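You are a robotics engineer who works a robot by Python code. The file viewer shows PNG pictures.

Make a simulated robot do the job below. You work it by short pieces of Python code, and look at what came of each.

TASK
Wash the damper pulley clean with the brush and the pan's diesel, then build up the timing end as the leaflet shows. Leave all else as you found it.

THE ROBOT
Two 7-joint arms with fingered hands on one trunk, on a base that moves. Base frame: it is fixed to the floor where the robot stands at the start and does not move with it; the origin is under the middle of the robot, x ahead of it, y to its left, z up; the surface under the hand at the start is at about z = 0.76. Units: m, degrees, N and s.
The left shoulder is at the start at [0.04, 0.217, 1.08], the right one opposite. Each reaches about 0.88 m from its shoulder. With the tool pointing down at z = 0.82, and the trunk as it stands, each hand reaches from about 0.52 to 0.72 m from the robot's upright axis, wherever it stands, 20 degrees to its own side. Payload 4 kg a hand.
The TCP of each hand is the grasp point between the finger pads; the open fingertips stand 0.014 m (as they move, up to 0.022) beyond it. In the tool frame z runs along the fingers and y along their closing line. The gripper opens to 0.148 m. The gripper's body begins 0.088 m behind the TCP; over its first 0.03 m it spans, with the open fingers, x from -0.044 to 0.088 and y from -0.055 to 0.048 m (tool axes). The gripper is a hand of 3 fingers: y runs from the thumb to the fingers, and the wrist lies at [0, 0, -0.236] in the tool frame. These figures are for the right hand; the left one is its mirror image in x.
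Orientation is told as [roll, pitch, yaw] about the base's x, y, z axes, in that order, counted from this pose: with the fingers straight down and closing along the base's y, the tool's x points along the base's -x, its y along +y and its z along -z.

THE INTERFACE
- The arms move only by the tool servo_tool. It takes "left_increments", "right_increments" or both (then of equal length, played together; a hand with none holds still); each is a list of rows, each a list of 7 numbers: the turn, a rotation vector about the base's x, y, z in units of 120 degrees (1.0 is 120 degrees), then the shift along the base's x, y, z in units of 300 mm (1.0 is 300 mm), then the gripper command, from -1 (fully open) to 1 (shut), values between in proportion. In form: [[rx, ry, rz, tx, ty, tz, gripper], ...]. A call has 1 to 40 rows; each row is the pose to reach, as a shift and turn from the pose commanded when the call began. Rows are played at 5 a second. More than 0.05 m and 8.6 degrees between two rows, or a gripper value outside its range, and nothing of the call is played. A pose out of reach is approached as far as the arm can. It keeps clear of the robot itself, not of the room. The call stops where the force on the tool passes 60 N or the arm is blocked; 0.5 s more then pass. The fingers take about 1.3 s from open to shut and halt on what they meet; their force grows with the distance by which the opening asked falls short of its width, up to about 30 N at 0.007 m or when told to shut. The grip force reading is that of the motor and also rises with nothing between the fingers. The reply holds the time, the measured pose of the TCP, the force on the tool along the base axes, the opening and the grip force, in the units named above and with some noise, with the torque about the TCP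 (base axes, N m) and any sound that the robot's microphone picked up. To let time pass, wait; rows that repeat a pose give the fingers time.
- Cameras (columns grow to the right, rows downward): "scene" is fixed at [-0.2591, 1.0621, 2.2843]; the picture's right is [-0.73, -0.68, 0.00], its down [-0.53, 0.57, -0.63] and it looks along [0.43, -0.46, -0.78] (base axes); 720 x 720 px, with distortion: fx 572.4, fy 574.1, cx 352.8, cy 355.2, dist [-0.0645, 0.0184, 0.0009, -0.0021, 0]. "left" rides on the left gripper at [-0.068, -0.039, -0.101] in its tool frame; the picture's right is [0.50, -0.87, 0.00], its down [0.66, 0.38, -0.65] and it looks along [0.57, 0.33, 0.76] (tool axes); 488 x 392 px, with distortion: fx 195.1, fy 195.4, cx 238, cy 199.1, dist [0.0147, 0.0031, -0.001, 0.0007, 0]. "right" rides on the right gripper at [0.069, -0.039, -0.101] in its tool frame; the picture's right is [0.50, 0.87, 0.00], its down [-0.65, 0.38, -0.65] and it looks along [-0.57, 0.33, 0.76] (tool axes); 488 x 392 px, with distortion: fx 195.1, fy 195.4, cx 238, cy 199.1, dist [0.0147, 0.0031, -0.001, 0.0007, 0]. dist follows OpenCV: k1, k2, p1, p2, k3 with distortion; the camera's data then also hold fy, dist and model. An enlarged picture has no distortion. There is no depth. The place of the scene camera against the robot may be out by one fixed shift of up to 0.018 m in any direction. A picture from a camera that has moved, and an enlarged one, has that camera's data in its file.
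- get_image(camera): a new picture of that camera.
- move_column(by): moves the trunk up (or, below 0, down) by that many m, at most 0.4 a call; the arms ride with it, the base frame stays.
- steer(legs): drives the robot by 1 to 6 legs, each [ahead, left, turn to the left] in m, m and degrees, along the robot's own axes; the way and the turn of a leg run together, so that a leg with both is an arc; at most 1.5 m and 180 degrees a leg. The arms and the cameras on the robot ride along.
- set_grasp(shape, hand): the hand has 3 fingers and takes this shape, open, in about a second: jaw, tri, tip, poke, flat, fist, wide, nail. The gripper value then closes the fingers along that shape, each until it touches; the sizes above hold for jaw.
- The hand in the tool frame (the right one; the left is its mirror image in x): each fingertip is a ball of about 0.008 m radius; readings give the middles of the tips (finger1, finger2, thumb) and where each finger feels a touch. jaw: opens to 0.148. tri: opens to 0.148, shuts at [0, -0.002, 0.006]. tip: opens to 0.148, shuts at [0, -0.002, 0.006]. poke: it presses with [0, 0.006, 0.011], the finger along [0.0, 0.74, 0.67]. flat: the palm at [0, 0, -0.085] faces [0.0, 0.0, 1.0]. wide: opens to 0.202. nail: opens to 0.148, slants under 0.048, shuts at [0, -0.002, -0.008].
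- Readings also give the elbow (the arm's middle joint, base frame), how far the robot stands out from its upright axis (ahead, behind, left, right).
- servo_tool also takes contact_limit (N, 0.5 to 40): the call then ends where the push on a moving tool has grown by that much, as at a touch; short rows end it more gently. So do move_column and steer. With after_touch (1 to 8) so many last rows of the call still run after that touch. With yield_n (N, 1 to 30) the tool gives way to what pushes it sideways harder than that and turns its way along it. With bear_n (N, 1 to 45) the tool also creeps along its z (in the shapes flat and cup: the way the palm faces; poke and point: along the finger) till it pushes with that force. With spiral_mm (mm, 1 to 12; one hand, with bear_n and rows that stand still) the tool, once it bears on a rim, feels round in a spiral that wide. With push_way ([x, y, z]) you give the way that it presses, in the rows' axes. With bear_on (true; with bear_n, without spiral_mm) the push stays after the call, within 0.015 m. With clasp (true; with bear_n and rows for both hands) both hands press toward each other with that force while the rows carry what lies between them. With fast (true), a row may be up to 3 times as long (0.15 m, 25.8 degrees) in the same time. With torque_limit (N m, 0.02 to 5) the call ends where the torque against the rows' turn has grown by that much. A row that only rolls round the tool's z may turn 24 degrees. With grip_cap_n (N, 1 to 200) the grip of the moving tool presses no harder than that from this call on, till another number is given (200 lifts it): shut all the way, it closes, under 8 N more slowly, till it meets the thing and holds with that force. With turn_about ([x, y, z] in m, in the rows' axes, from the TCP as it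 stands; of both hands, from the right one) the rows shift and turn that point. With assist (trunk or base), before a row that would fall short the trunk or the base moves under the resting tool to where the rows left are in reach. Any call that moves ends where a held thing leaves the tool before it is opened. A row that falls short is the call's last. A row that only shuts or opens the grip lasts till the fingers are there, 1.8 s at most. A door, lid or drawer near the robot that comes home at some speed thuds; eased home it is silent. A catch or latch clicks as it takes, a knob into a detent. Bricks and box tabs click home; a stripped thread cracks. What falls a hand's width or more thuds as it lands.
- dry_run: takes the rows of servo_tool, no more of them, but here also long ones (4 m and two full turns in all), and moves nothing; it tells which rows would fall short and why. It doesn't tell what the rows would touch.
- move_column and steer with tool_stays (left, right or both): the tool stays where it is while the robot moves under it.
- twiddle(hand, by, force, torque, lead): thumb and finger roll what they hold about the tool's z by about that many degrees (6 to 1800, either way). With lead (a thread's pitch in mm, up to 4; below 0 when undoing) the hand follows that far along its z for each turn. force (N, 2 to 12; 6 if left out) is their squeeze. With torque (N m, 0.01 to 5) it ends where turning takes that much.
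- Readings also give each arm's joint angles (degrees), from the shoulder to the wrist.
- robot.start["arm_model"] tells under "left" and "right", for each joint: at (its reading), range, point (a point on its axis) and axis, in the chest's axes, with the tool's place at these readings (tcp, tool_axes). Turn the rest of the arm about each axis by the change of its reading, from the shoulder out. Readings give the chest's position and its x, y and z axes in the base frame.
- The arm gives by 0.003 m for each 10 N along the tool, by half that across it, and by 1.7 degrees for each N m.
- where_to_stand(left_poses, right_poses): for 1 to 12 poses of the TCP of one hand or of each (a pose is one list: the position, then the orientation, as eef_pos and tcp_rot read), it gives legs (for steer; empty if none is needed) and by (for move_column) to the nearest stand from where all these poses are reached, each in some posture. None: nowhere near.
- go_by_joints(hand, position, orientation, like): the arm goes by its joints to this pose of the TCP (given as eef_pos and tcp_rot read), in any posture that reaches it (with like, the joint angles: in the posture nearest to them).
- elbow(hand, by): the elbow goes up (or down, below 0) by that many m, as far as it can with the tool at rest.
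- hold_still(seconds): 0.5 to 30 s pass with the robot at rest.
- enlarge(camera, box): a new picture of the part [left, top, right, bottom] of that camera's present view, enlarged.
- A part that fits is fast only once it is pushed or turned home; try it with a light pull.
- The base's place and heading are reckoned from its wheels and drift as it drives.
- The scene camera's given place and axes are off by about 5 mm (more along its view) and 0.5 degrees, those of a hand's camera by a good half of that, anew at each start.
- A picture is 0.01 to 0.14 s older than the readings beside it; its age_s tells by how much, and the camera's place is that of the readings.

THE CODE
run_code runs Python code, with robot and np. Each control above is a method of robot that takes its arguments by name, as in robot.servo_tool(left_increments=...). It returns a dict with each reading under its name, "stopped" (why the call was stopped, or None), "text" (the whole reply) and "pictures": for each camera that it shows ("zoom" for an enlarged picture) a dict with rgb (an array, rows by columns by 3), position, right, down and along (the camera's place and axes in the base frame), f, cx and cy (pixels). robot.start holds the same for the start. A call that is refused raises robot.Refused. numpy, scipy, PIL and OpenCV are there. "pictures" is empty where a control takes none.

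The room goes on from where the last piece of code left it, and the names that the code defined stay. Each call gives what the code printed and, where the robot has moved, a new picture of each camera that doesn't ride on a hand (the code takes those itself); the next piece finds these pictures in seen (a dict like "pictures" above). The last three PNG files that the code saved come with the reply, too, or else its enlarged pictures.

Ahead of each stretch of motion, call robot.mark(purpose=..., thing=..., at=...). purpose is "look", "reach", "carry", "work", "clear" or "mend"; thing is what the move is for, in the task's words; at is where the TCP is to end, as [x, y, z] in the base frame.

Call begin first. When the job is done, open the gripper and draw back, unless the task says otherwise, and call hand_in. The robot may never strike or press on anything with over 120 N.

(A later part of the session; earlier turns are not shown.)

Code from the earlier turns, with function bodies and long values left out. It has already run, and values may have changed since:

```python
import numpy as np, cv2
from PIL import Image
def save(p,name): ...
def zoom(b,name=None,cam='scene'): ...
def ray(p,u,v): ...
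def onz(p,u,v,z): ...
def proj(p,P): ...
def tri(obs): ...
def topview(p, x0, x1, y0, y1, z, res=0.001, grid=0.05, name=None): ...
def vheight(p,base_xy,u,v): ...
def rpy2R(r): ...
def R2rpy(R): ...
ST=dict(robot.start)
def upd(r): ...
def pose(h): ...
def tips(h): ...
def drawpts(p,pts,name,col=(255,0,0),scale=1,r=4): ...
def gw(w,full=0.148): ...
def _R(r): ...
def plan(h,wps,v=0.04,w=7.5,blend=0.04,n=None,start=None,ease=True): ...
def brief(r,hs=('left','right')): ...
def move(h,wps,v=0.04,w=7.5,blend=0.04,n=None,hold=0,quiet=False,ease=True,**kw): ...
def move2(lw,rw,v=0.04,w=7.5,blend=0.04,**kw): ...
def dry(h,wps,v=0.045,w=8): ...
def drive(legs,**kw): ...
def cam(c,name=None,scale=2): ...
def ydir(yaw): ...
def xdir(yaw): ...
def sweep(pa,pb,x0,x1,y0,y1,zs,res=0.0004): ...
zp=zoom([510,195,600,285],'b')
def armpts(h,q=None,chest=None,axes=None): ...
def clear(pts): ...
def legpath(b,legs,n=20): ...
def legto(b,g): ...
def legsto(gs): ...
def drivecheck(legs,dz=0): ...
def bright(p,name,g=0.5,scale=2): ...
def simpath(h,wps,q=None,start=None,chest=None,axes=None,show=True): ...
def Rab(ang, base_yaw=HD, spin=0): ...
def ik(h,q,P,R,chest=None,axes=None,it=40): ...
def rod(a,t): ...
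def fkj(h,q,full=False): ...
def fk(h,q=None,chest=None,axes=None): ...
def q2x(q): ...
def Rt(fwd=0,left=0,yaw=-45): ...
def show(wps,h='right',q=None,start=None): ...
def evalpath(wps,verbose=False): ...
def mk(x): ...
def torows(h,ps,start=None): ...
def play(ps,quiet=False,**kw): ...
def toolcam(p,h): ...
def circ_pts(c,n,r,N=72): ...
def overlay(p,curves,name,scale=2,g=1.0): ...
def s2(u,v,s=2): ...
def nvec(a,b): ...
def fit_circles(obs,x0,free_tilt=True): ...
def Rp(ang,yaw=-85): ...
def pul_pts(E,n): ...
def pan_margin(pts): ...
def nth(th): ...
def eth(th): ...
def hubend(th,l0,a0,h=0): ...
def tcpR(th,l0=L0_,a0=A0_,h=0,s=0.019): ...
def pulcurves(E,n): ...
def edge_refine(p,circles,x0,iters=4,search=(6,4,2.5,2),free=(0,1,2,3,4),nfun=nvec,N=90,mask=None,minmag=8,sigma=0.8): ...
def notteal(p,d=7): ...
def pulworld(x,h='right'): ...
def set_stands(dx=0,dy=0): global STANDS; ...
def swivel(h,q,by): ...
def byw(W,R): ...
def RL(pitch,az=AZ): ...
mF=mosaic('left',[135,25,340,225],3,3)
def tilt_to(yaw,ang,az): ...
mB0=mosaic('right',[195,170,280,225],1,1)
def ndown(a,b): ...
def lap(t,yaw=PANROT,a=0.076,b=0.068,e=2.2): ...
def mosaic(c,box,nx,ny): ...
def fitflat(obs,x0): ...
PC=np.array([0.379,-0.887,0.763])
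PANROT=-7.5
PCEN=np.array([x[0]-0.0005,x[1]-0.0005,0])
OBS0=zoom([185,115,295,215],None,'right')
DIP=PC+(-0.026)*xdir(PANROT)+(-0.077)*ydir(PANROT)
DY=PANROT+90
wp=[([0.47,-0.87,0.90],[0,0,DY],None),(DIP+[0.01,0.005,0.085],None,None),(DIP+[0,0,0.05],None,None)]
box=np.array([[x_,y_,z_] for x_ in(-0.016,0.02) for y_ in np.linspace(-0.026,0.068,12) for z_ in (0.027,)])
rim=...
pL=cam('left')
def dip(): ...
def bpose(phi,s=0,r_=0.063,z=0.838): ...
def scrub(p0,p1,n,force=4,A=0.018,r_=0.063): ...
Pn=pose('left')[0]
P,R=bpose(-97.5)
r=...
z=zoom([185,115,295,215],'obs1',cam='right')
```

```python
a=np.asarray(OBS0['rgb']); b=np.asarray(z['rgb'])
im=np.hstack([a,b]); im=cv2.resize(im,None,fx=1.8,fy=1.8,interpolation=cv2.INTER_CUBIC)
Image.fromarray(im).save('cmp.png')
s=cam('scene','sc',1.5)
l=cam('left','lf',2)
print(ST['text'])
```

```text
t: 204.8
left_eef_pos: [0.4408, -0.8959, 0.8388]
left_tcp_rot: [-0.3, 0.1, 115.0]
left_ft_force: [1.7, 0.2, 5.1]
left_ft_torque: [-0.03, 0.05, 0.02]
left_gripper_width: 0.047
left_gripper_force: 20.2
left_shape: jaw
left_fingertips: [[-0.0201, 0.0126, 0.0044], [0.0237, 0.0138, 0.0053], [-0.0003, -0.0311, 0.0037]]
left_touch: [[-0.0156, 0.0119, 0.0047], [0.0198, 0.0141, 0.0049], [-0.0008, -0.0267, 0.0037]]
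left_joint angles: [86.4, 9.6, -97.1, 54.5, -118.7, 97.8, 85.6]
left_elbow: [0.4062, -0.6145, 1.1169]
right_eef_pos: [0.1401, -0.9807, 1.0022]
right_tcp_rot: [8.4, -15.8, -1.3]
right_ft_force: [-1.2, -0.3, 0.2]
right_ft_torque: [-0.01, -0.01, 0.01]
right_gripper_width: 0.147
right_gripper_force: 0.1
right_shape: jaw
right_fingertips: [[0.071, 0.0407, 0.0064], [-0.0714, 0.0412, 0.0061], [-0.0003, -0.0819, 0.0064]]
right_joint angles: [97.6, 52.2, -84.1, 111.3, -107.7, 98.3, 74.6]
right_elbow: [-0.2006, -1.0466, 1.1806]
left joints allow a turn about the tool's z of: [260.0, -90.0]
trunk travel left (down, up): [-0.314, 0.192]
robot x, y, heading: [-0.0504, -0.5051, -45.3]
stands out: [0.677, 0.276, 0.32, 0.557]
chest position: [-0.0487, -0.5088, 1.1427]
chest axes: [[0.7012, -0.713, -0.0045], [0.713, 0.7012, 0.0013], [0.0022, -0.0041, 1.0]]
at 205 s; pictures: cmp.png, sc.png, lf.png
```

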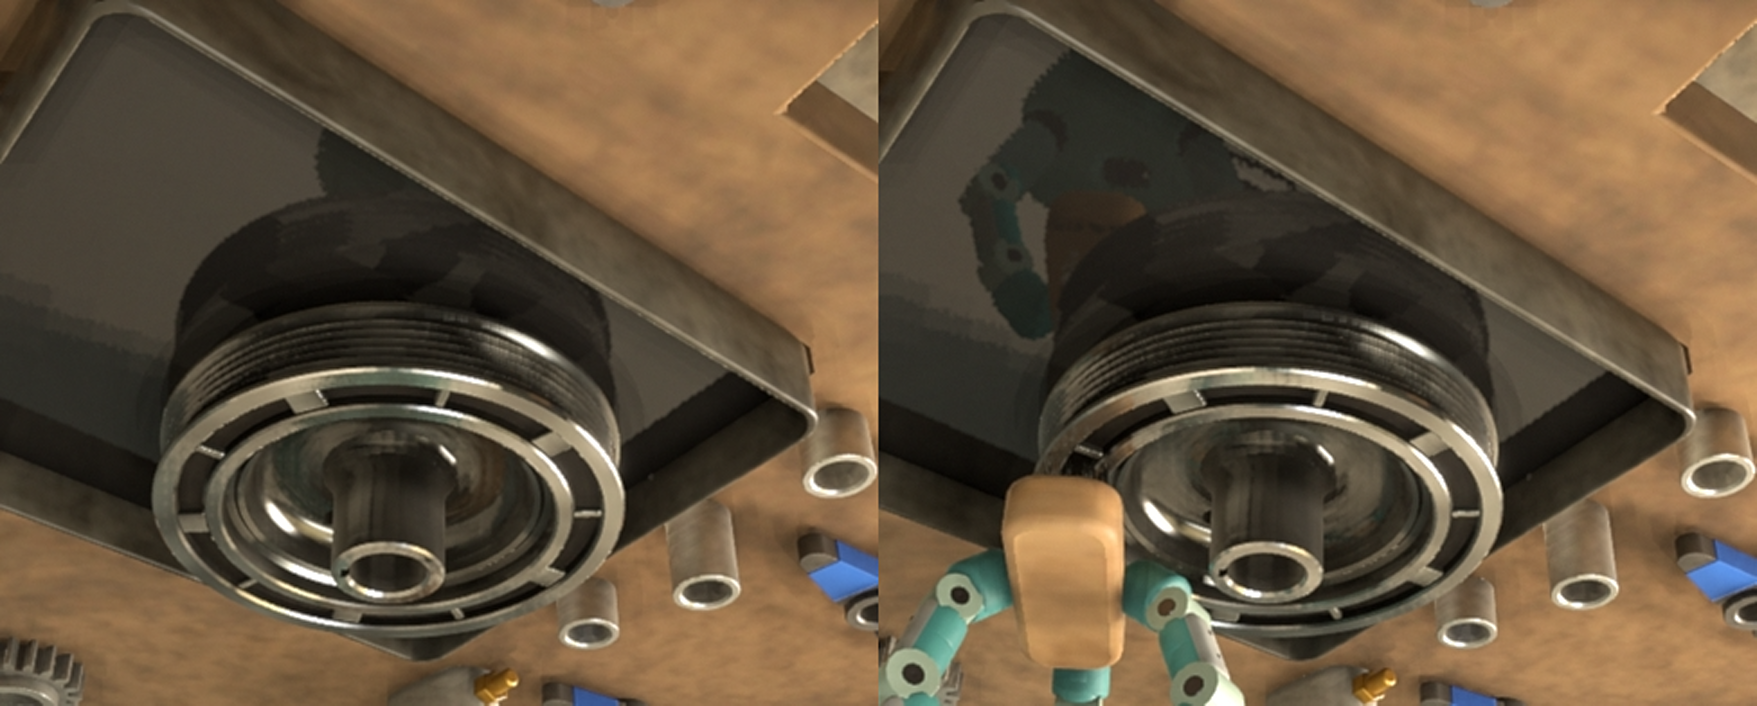

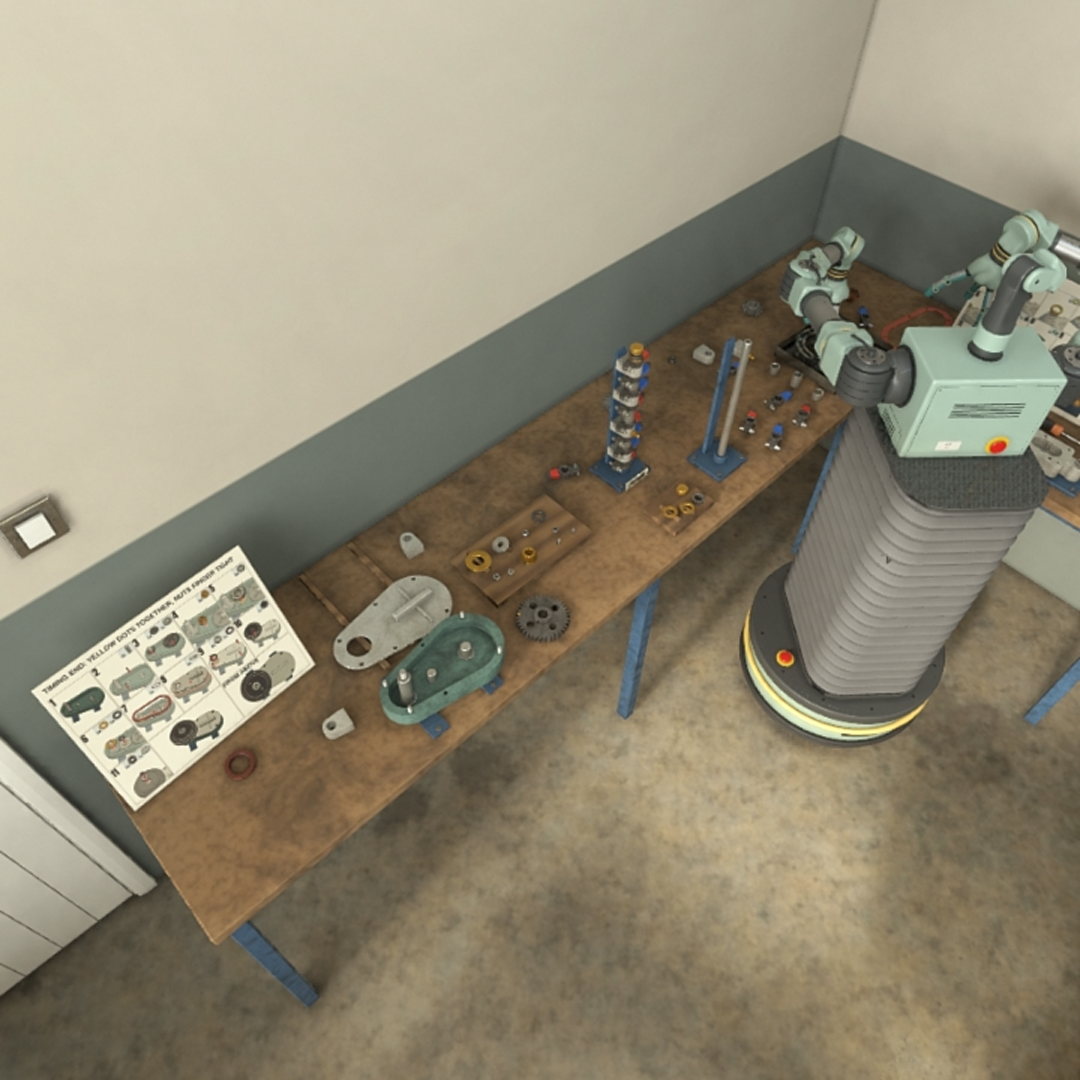

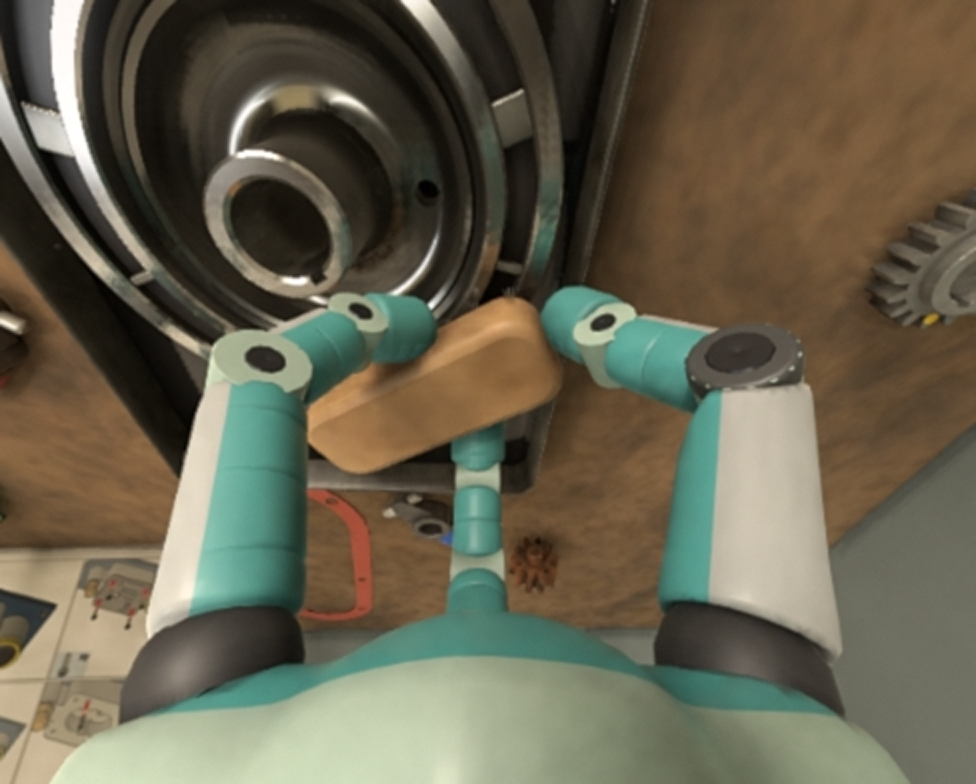

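```python
robot.mark(purpose="work",thing="damper pulley (scrub with the brush)",at=np.round(bpose(15)[0],3).tolist())
r=scrub(-65,-25,12)
z1=zoom([185,115,295,215],cam='right')
if not r['stopped'] and np.hypot(*r['left_ft_force'][:2])<6:
    r=scrub(-25,15,12)
z=zoom([185,115,295,215],cam='right')
a=np.asarray(OBS0['rgb']); b=np.asarray(z['rgb'])
im=np.hstack([a,b]); im=cv2.resize(im,None,fx=1.8,fy=1.8,interpolation=cv2.INTER_CUBIC)
Image.fromarray(im).save('cmp.png')
l=cam('left','lf',2)
print(r['left_elbow'],r['left_joint angles'] if 'left_joint angles' in r else '')
```

```text
t=207.9 stop=None
 left P=[0.4564, -0.8578, 0.8384] rot=[0.0, 0.0, 155.0] F=[0.6, 0.9, 3.8] T=[-0.06, -0.02, 0.04] w=0.0470 gf=19.9
 | left_touch: [[-0.0161, 0.0123, 0.0051], [0.0193, 0.0139, 0.0051], [-0.0007, -0.025, 0.0039]]
 | left joints allow a turn about the tool's z of: [300.0, -50.0]
t=210.9 stop=None
 left P=[0.4475, -0.815, 0.8393] rot=[-0.1, 0.0, -164.9] F=[-0.8, 0.9, 3.3] T=[-0.02, -0.02, -0.02] w=0.0468 gf=20.4
 | left_touch: [[-0.0165, 0.0118, 0.0048], [0.019, 0.0139, 0.0043], [-0.0005, -0.0249, 0.0043]]
 | left joints allow a turn about the tool's z of: [350.0, -20.0]
[0.4597, -0.5333, 1.0959] [81.6, 25.2, -87.8, 79.1, -130.6, 105.5, 171.2]
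at 211 s; pictures: scene, cmp.png, lf.png
```

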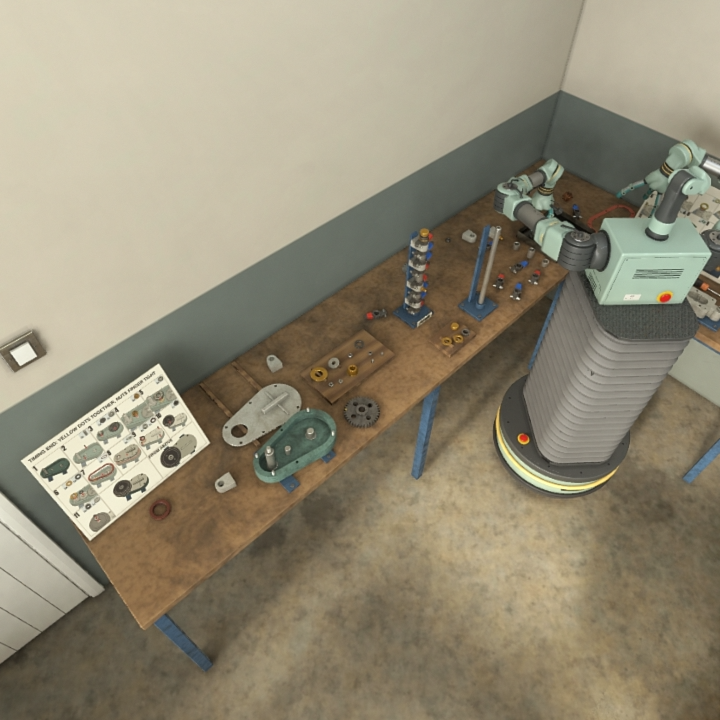

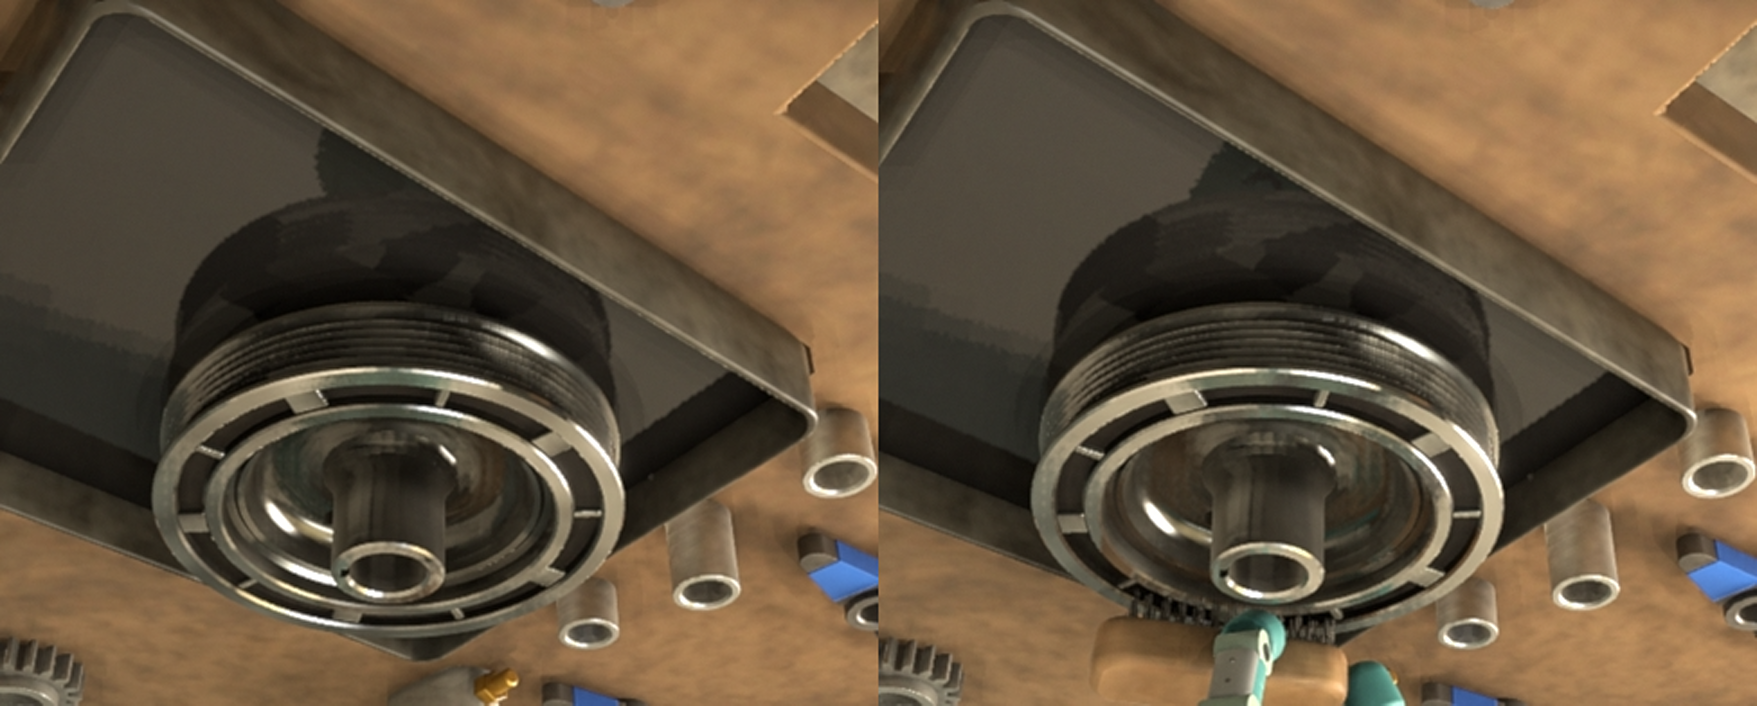

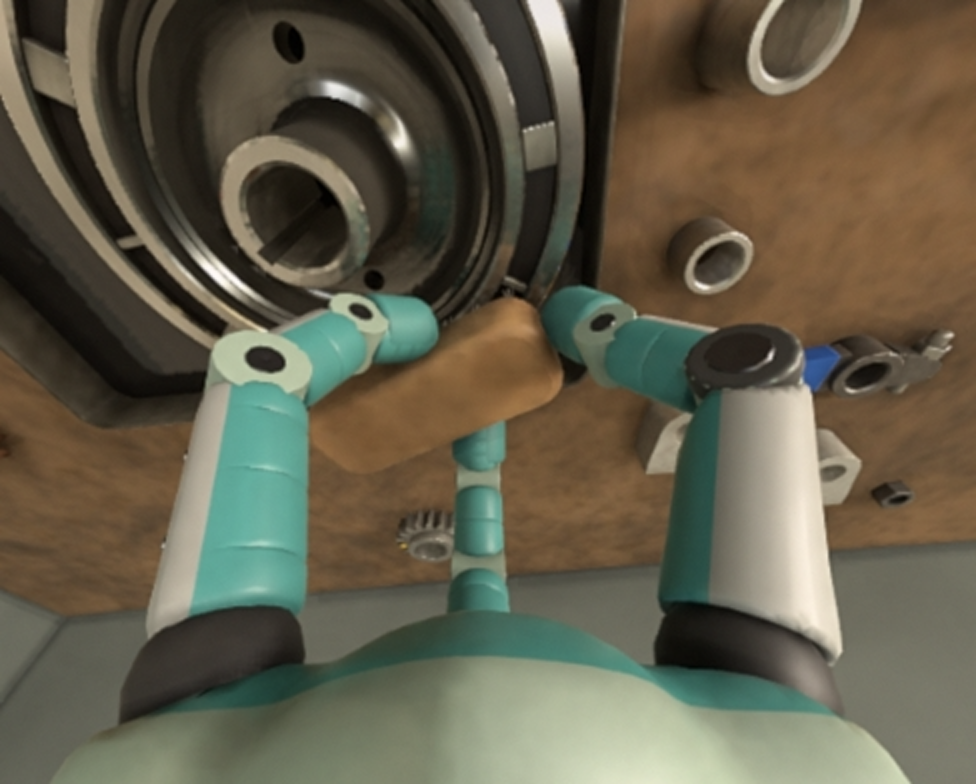

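```python
def avgz(box,c,n=4):
    ps=[zoom(box,cam=c) for i in range(n)]
    p=dict(ps[0]); p['rgb']=np.mean([np.asarray(q['rgb']).astype(float) for q in ps],0); return p
zz=avgz([185,115,295,215],'right')
a=np.asarray(OBS0['rgb']).astype(float); b=zz['rgb']
def g(im): return np.clip(255*(im/255*2.2)**0.8,0,255).astype(np.uint8)
im=np.hstack([g(a)[150:380,60:370],g(b)[150:380,60:370]]); im=cv2.resize(im,None,fx=2.8,fy=2.8,interpolation=cv2.INTER_CUBIC)
Image.fromarray(im).save('cmp.png')
for ph in range(-180,180,12):
    P=PCEN+0.0675*xdir(ph)+[0,0,0.806]
    u=proj(zz,P); u=np.round(np.ravel(u)).astype(int)
    print(ph,u,np.round(a[u[1]-1:u[1]+2,u[0]-1:u[0]+2].mean((0,1))),np.round(b[u[1]-1:u[1]+2,u[0]-1:u[0]+2].mean((0,1))))
lz=zoom([0,0,310,190],cam='left'); bright(lz,'lz.png',0.7,3)
```

```text
-180 [278 229] [48. 42. 33.] [46. 40. 32.]
-168 [255 222] [44. 38. 31.] [43. 37. 31.]
-156 [229 218] [38. 33. 26.] [37. 32. 26.]
-144 [203 218] [39. 34. 27.] [42. 38. 31.]
-132 [178 221] [120. 113.  99.] [144. 137. 120.]
-120 [155 228] [32. 27. 20.] [35. 30. 23.]
-108 [136 237] [36. 31. 23.] [37. 32. 25.]
-96 [122 248] [35. 31. 24.] [38. 34. 27.]
-84 [113 261] [39. 34. 27.] [40. 35. 28.]
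-72 [109 274] [40. 34. 27.] [40. 34. 27.]
-60 [110 287] [100.  92.  76.] [102.  94.  78.]
-48 [115 300] [39. 34. 25.] [31. 27. 20.]
-36 [125 311] [45. 41. 30.] [31. 26. 16.]
-24 [138 322] [81. 76. 61.] [51. 45. 33.]
-12 [154 330] [52. 46. 37.] [14. 10.  6.]
0 [171 336] [53. 48. 38.] [30. 27. 21.]
12 [191 341] [110. 101.  82.] [49. 48. 36.]
24 [211 343] [31. 26. 19.] [39. 65. 57.]
36 [231 344] [17. 14.  8.] [41. 36. 28.]
48 [252 342] [68. 63. 50.] [50. 46. 36.]
60 [271 337] [16. 13.  8.] [12. 10.  7.]
72 [288 331] [16. 12.  8.] [15. 12.  8.]
84 [303 323] [107.  99.  79.] [126. 117.  95.]
96 [316 313] [21. 18. 12.] [23. 18. 13.]
108 [324 302] [36. 30. 24.] [35. 30. 23.]
120 [329 289] [44. 38. 28.] [42. 36. 27.]
132 [329 276] [48. 42. 33.] [46. 41. 33.]
144 [324 263] [55. 48. 39.] [55. 49. 40.]
156 [313 250] [90. 81. 65.] [116. 107.  88.]
168 [298 238] [38. 33. 26.] [37. 32. 26.]
at 211 s; pictures: cmp.png, lz.png.png
```

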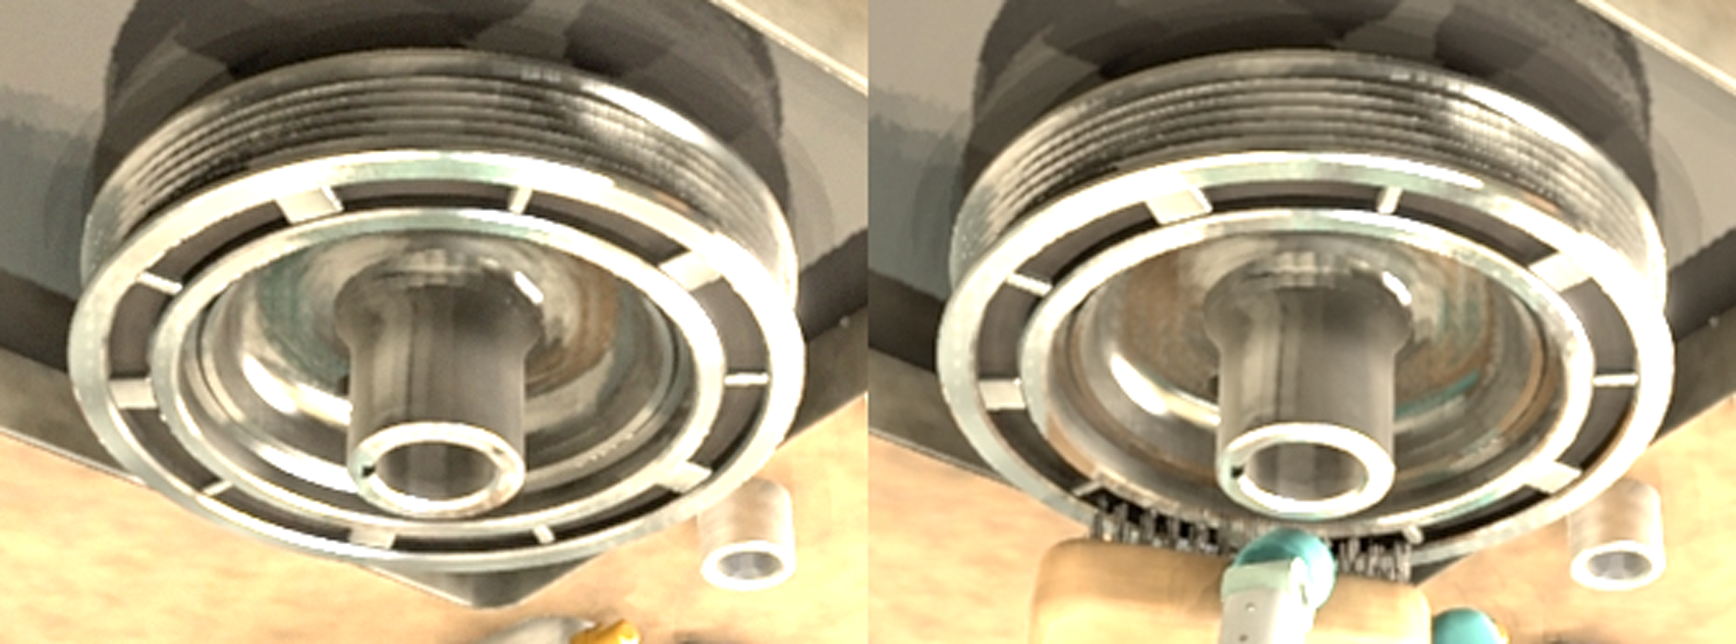

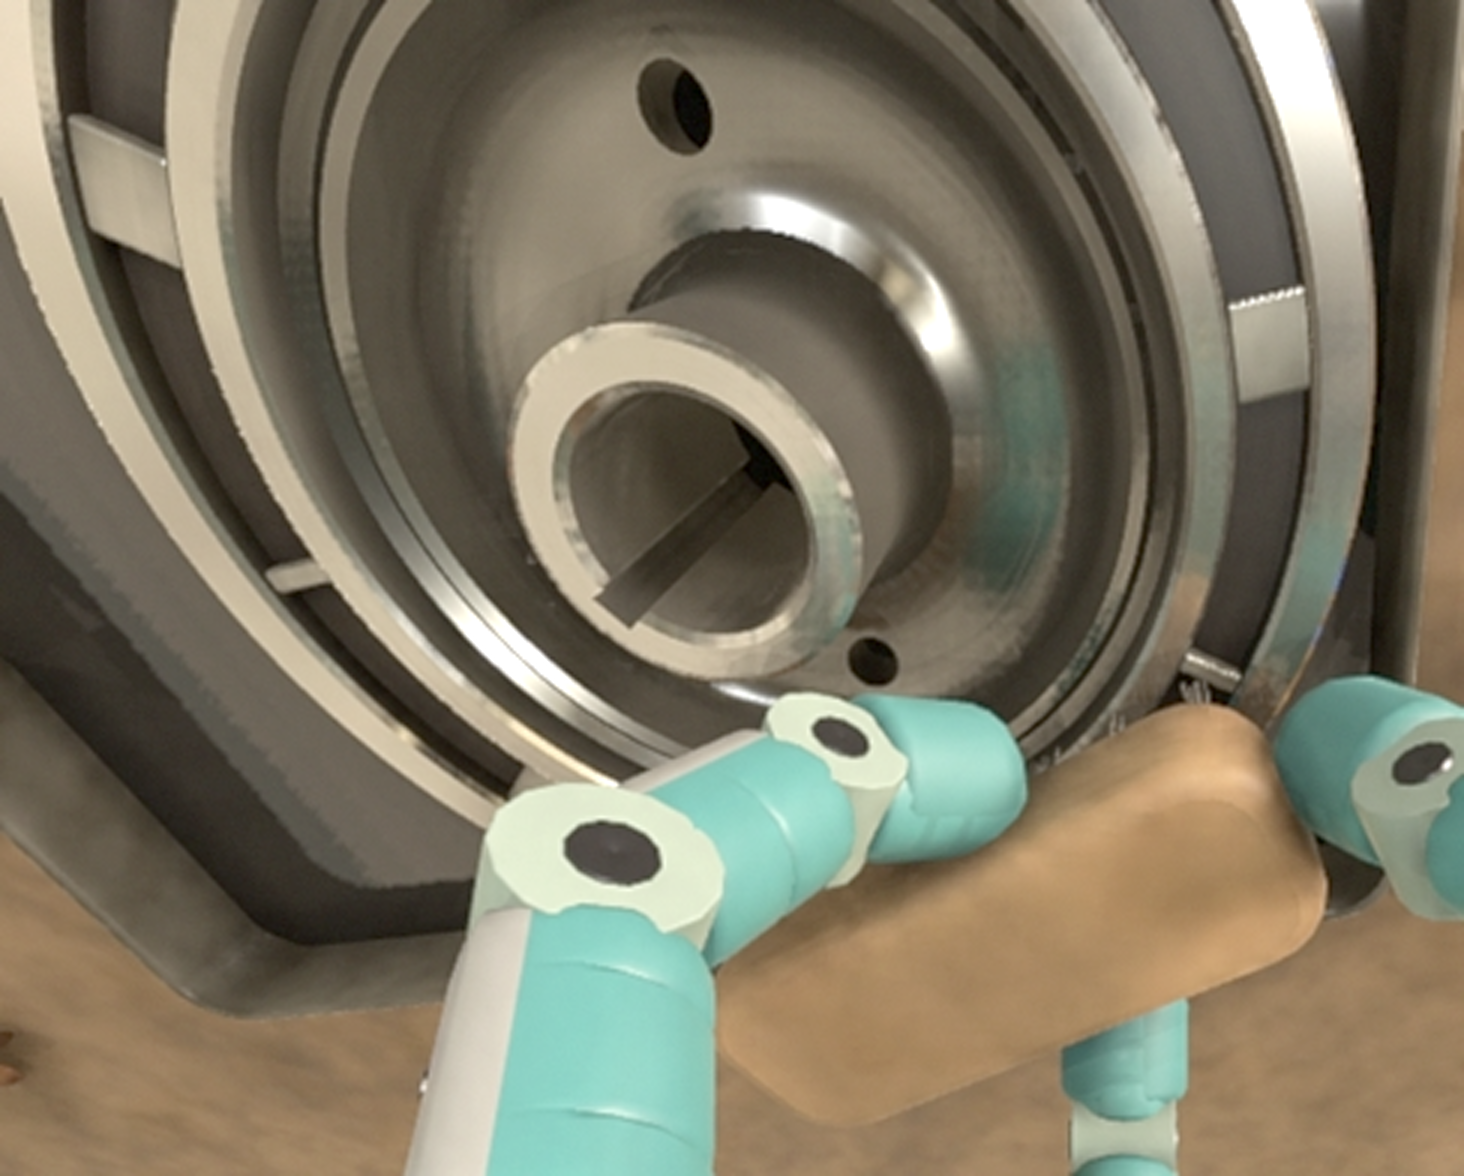

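```python
import glob,os
from scipy.ndimage import map_coordinates
ga=a.mean(2); gb=b.mean(2)
for ph in range(-180,180,15):
    o=[]
    for rr in (0.075,0.059):
        us=np.array([np.ravel(proj(zz,PCEN+(rr+d)*xdir(ph+e)+[0,0,0.809])) for d in np.linspace(-0.006,0.006,25) for e in (-2,0,2)])
        va=map_coordinates(ga,[us[:,1],us[:,0]],order=1); vb=map_coordinates(gb,[us[:,1],us[:,0]],order=1)
        o+= [np.percentile(va,85),np.percentile(vb,85)]
    print(ph,np.round(o))
print('bench',ga[60:110,330:420].mean(),gb[60:110,330:420].mean())
fs=sorted(glob.glob('*.png'),key=os.path.getmtime)
print(fs)
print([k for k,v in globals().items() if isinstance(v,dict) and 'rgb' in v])
```

```text
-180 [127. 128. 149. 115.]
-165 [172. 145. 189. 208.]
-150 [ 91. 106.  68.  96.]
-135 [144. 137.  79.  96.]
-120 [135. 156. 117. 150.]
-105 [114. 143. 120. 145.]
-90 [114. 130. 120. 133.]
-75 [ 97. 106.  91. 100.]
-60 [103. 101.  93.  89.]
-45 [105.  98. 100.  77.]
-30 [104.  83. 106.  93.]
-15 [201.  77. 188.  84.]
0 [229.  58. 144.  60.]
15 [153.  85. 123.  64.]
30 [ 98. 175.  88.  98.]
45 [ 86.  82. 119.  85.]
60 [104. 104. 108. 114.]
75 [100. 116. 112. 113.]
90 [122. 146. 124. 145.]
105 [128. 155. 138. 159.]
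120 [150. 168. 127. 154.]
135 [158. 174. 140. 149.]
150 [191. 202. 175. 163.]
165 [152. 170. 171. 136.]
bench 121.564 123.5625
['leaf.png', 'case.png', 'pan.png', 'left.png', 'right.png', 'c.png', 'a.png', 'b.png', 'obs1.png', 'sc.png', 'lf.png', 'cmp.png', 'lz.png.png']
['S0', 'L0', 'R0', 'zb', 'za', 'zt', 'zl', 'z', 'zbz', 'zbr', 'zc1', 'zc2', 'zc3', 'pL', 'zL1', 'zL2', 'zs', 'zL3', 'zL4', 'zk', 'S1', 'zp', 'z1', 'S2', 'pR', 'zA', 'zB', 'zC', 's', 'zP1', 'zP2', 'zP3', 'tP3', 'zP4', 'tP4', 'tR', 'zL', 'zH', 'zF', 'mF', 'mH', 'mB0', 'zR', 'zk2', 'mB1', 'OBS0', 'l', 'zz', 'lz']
at 211 s; pictures: none, as the robot has not moved
```

```python
def sheet(names,fn,w=440,cols=4):
    ims=[]
    for n in names:
        im=np.asarray(globals()[n]['rgb']).astype(np.uint8); h_=int(w*0.85)
        sc=min(w/im.shape[1],h_/im.shape[0]); im=cv2.resize(im,None,fx=sc,fy=sc,interpolation=cv2.INTER_AREA)
        c=np.zeros((h_,w,3),np.uint8); c[:im.shape[0],:im.shape[1]]=im; cv2.putText(c,n,(5,20),0,0.7,(255,255,0),2); ims.append(c)
    while len(ims)%cols: ims.append(ims[0]*0)
    Image.fromarray(np.vstack([np.hstack(ims[i:i+cols]) for i in range(0,len(ims),cols)])).save(fn)
sheet(['zk','zp','pR','zA','zB','zC','zP1','zP2','zP3','zP4','zH','zF','mF','mH','mB0','mB1'],'a.png')
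Image.open('pan.png').save('b.png')
```

```text
at 211 s; pictures: a.png, b.png
```

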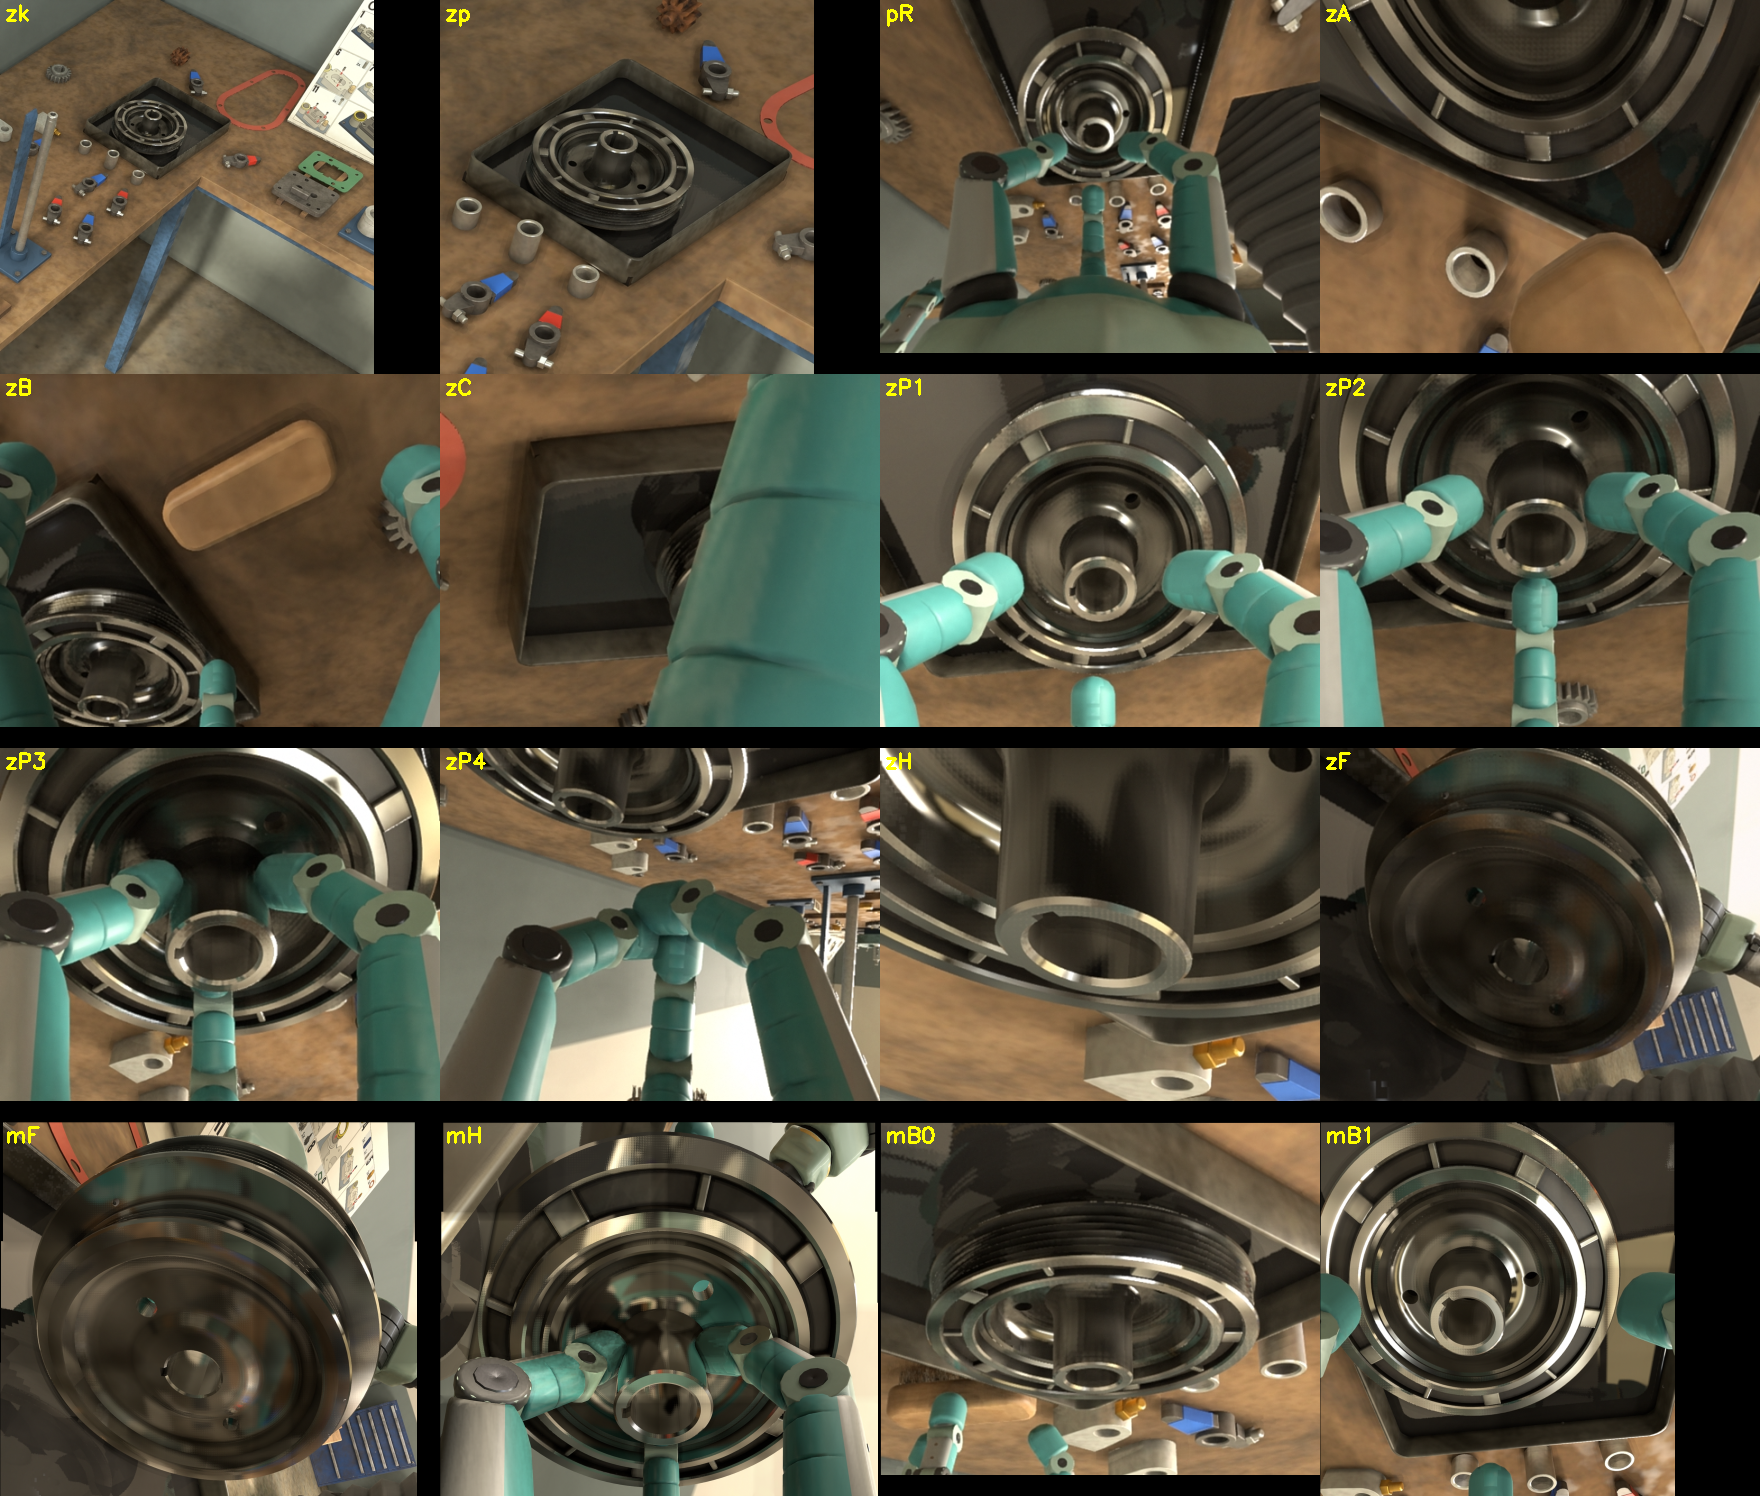

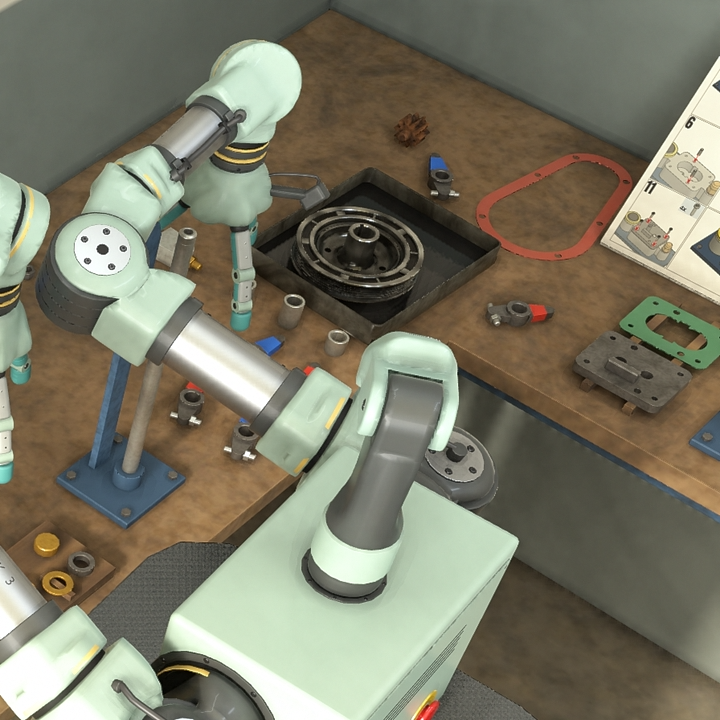

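```python
im=np.asarray(Image.open('pan.png').convert('RGB')).astype(float)[180:340,270:450]
def gg(im,k=2.5,e=0.75): return np.clip(255*(im/255*k)**e,0,255).astype(np.uint8)
A=cv2.resize(gg(im),None,fx=5,fy=5,interpolation=cv2.INTER_CUBIC)
im2=np.asarray(zp['rgb']).astype(float)[170:490,140:520]
B=cv2.resize(gg(im2),(900,800),interpolation=cv2.INTER_CUBIC)
Image.fromarray(np.hstack([A,B])).save('a.png')
Image.fromarray(cv2.resize(gg(np.asarray(mB0['rgb']).astype(float)),(1400,1120),interpolation=cv2.INTER_CUBIC)).save('b.png')
Image.fromarray(cv2.resize(gg(np.asarray(mF['rgb']).astype(float),2.0),None,fx=1200/mF['rgb'].shape[1],fy=1200/mF['rgb'].shape[1],interpolation=cv2.INTER_CUBIC)).save('c.png')
```

```text
at 211 s; pictures: a.png, b.png, c.png
```

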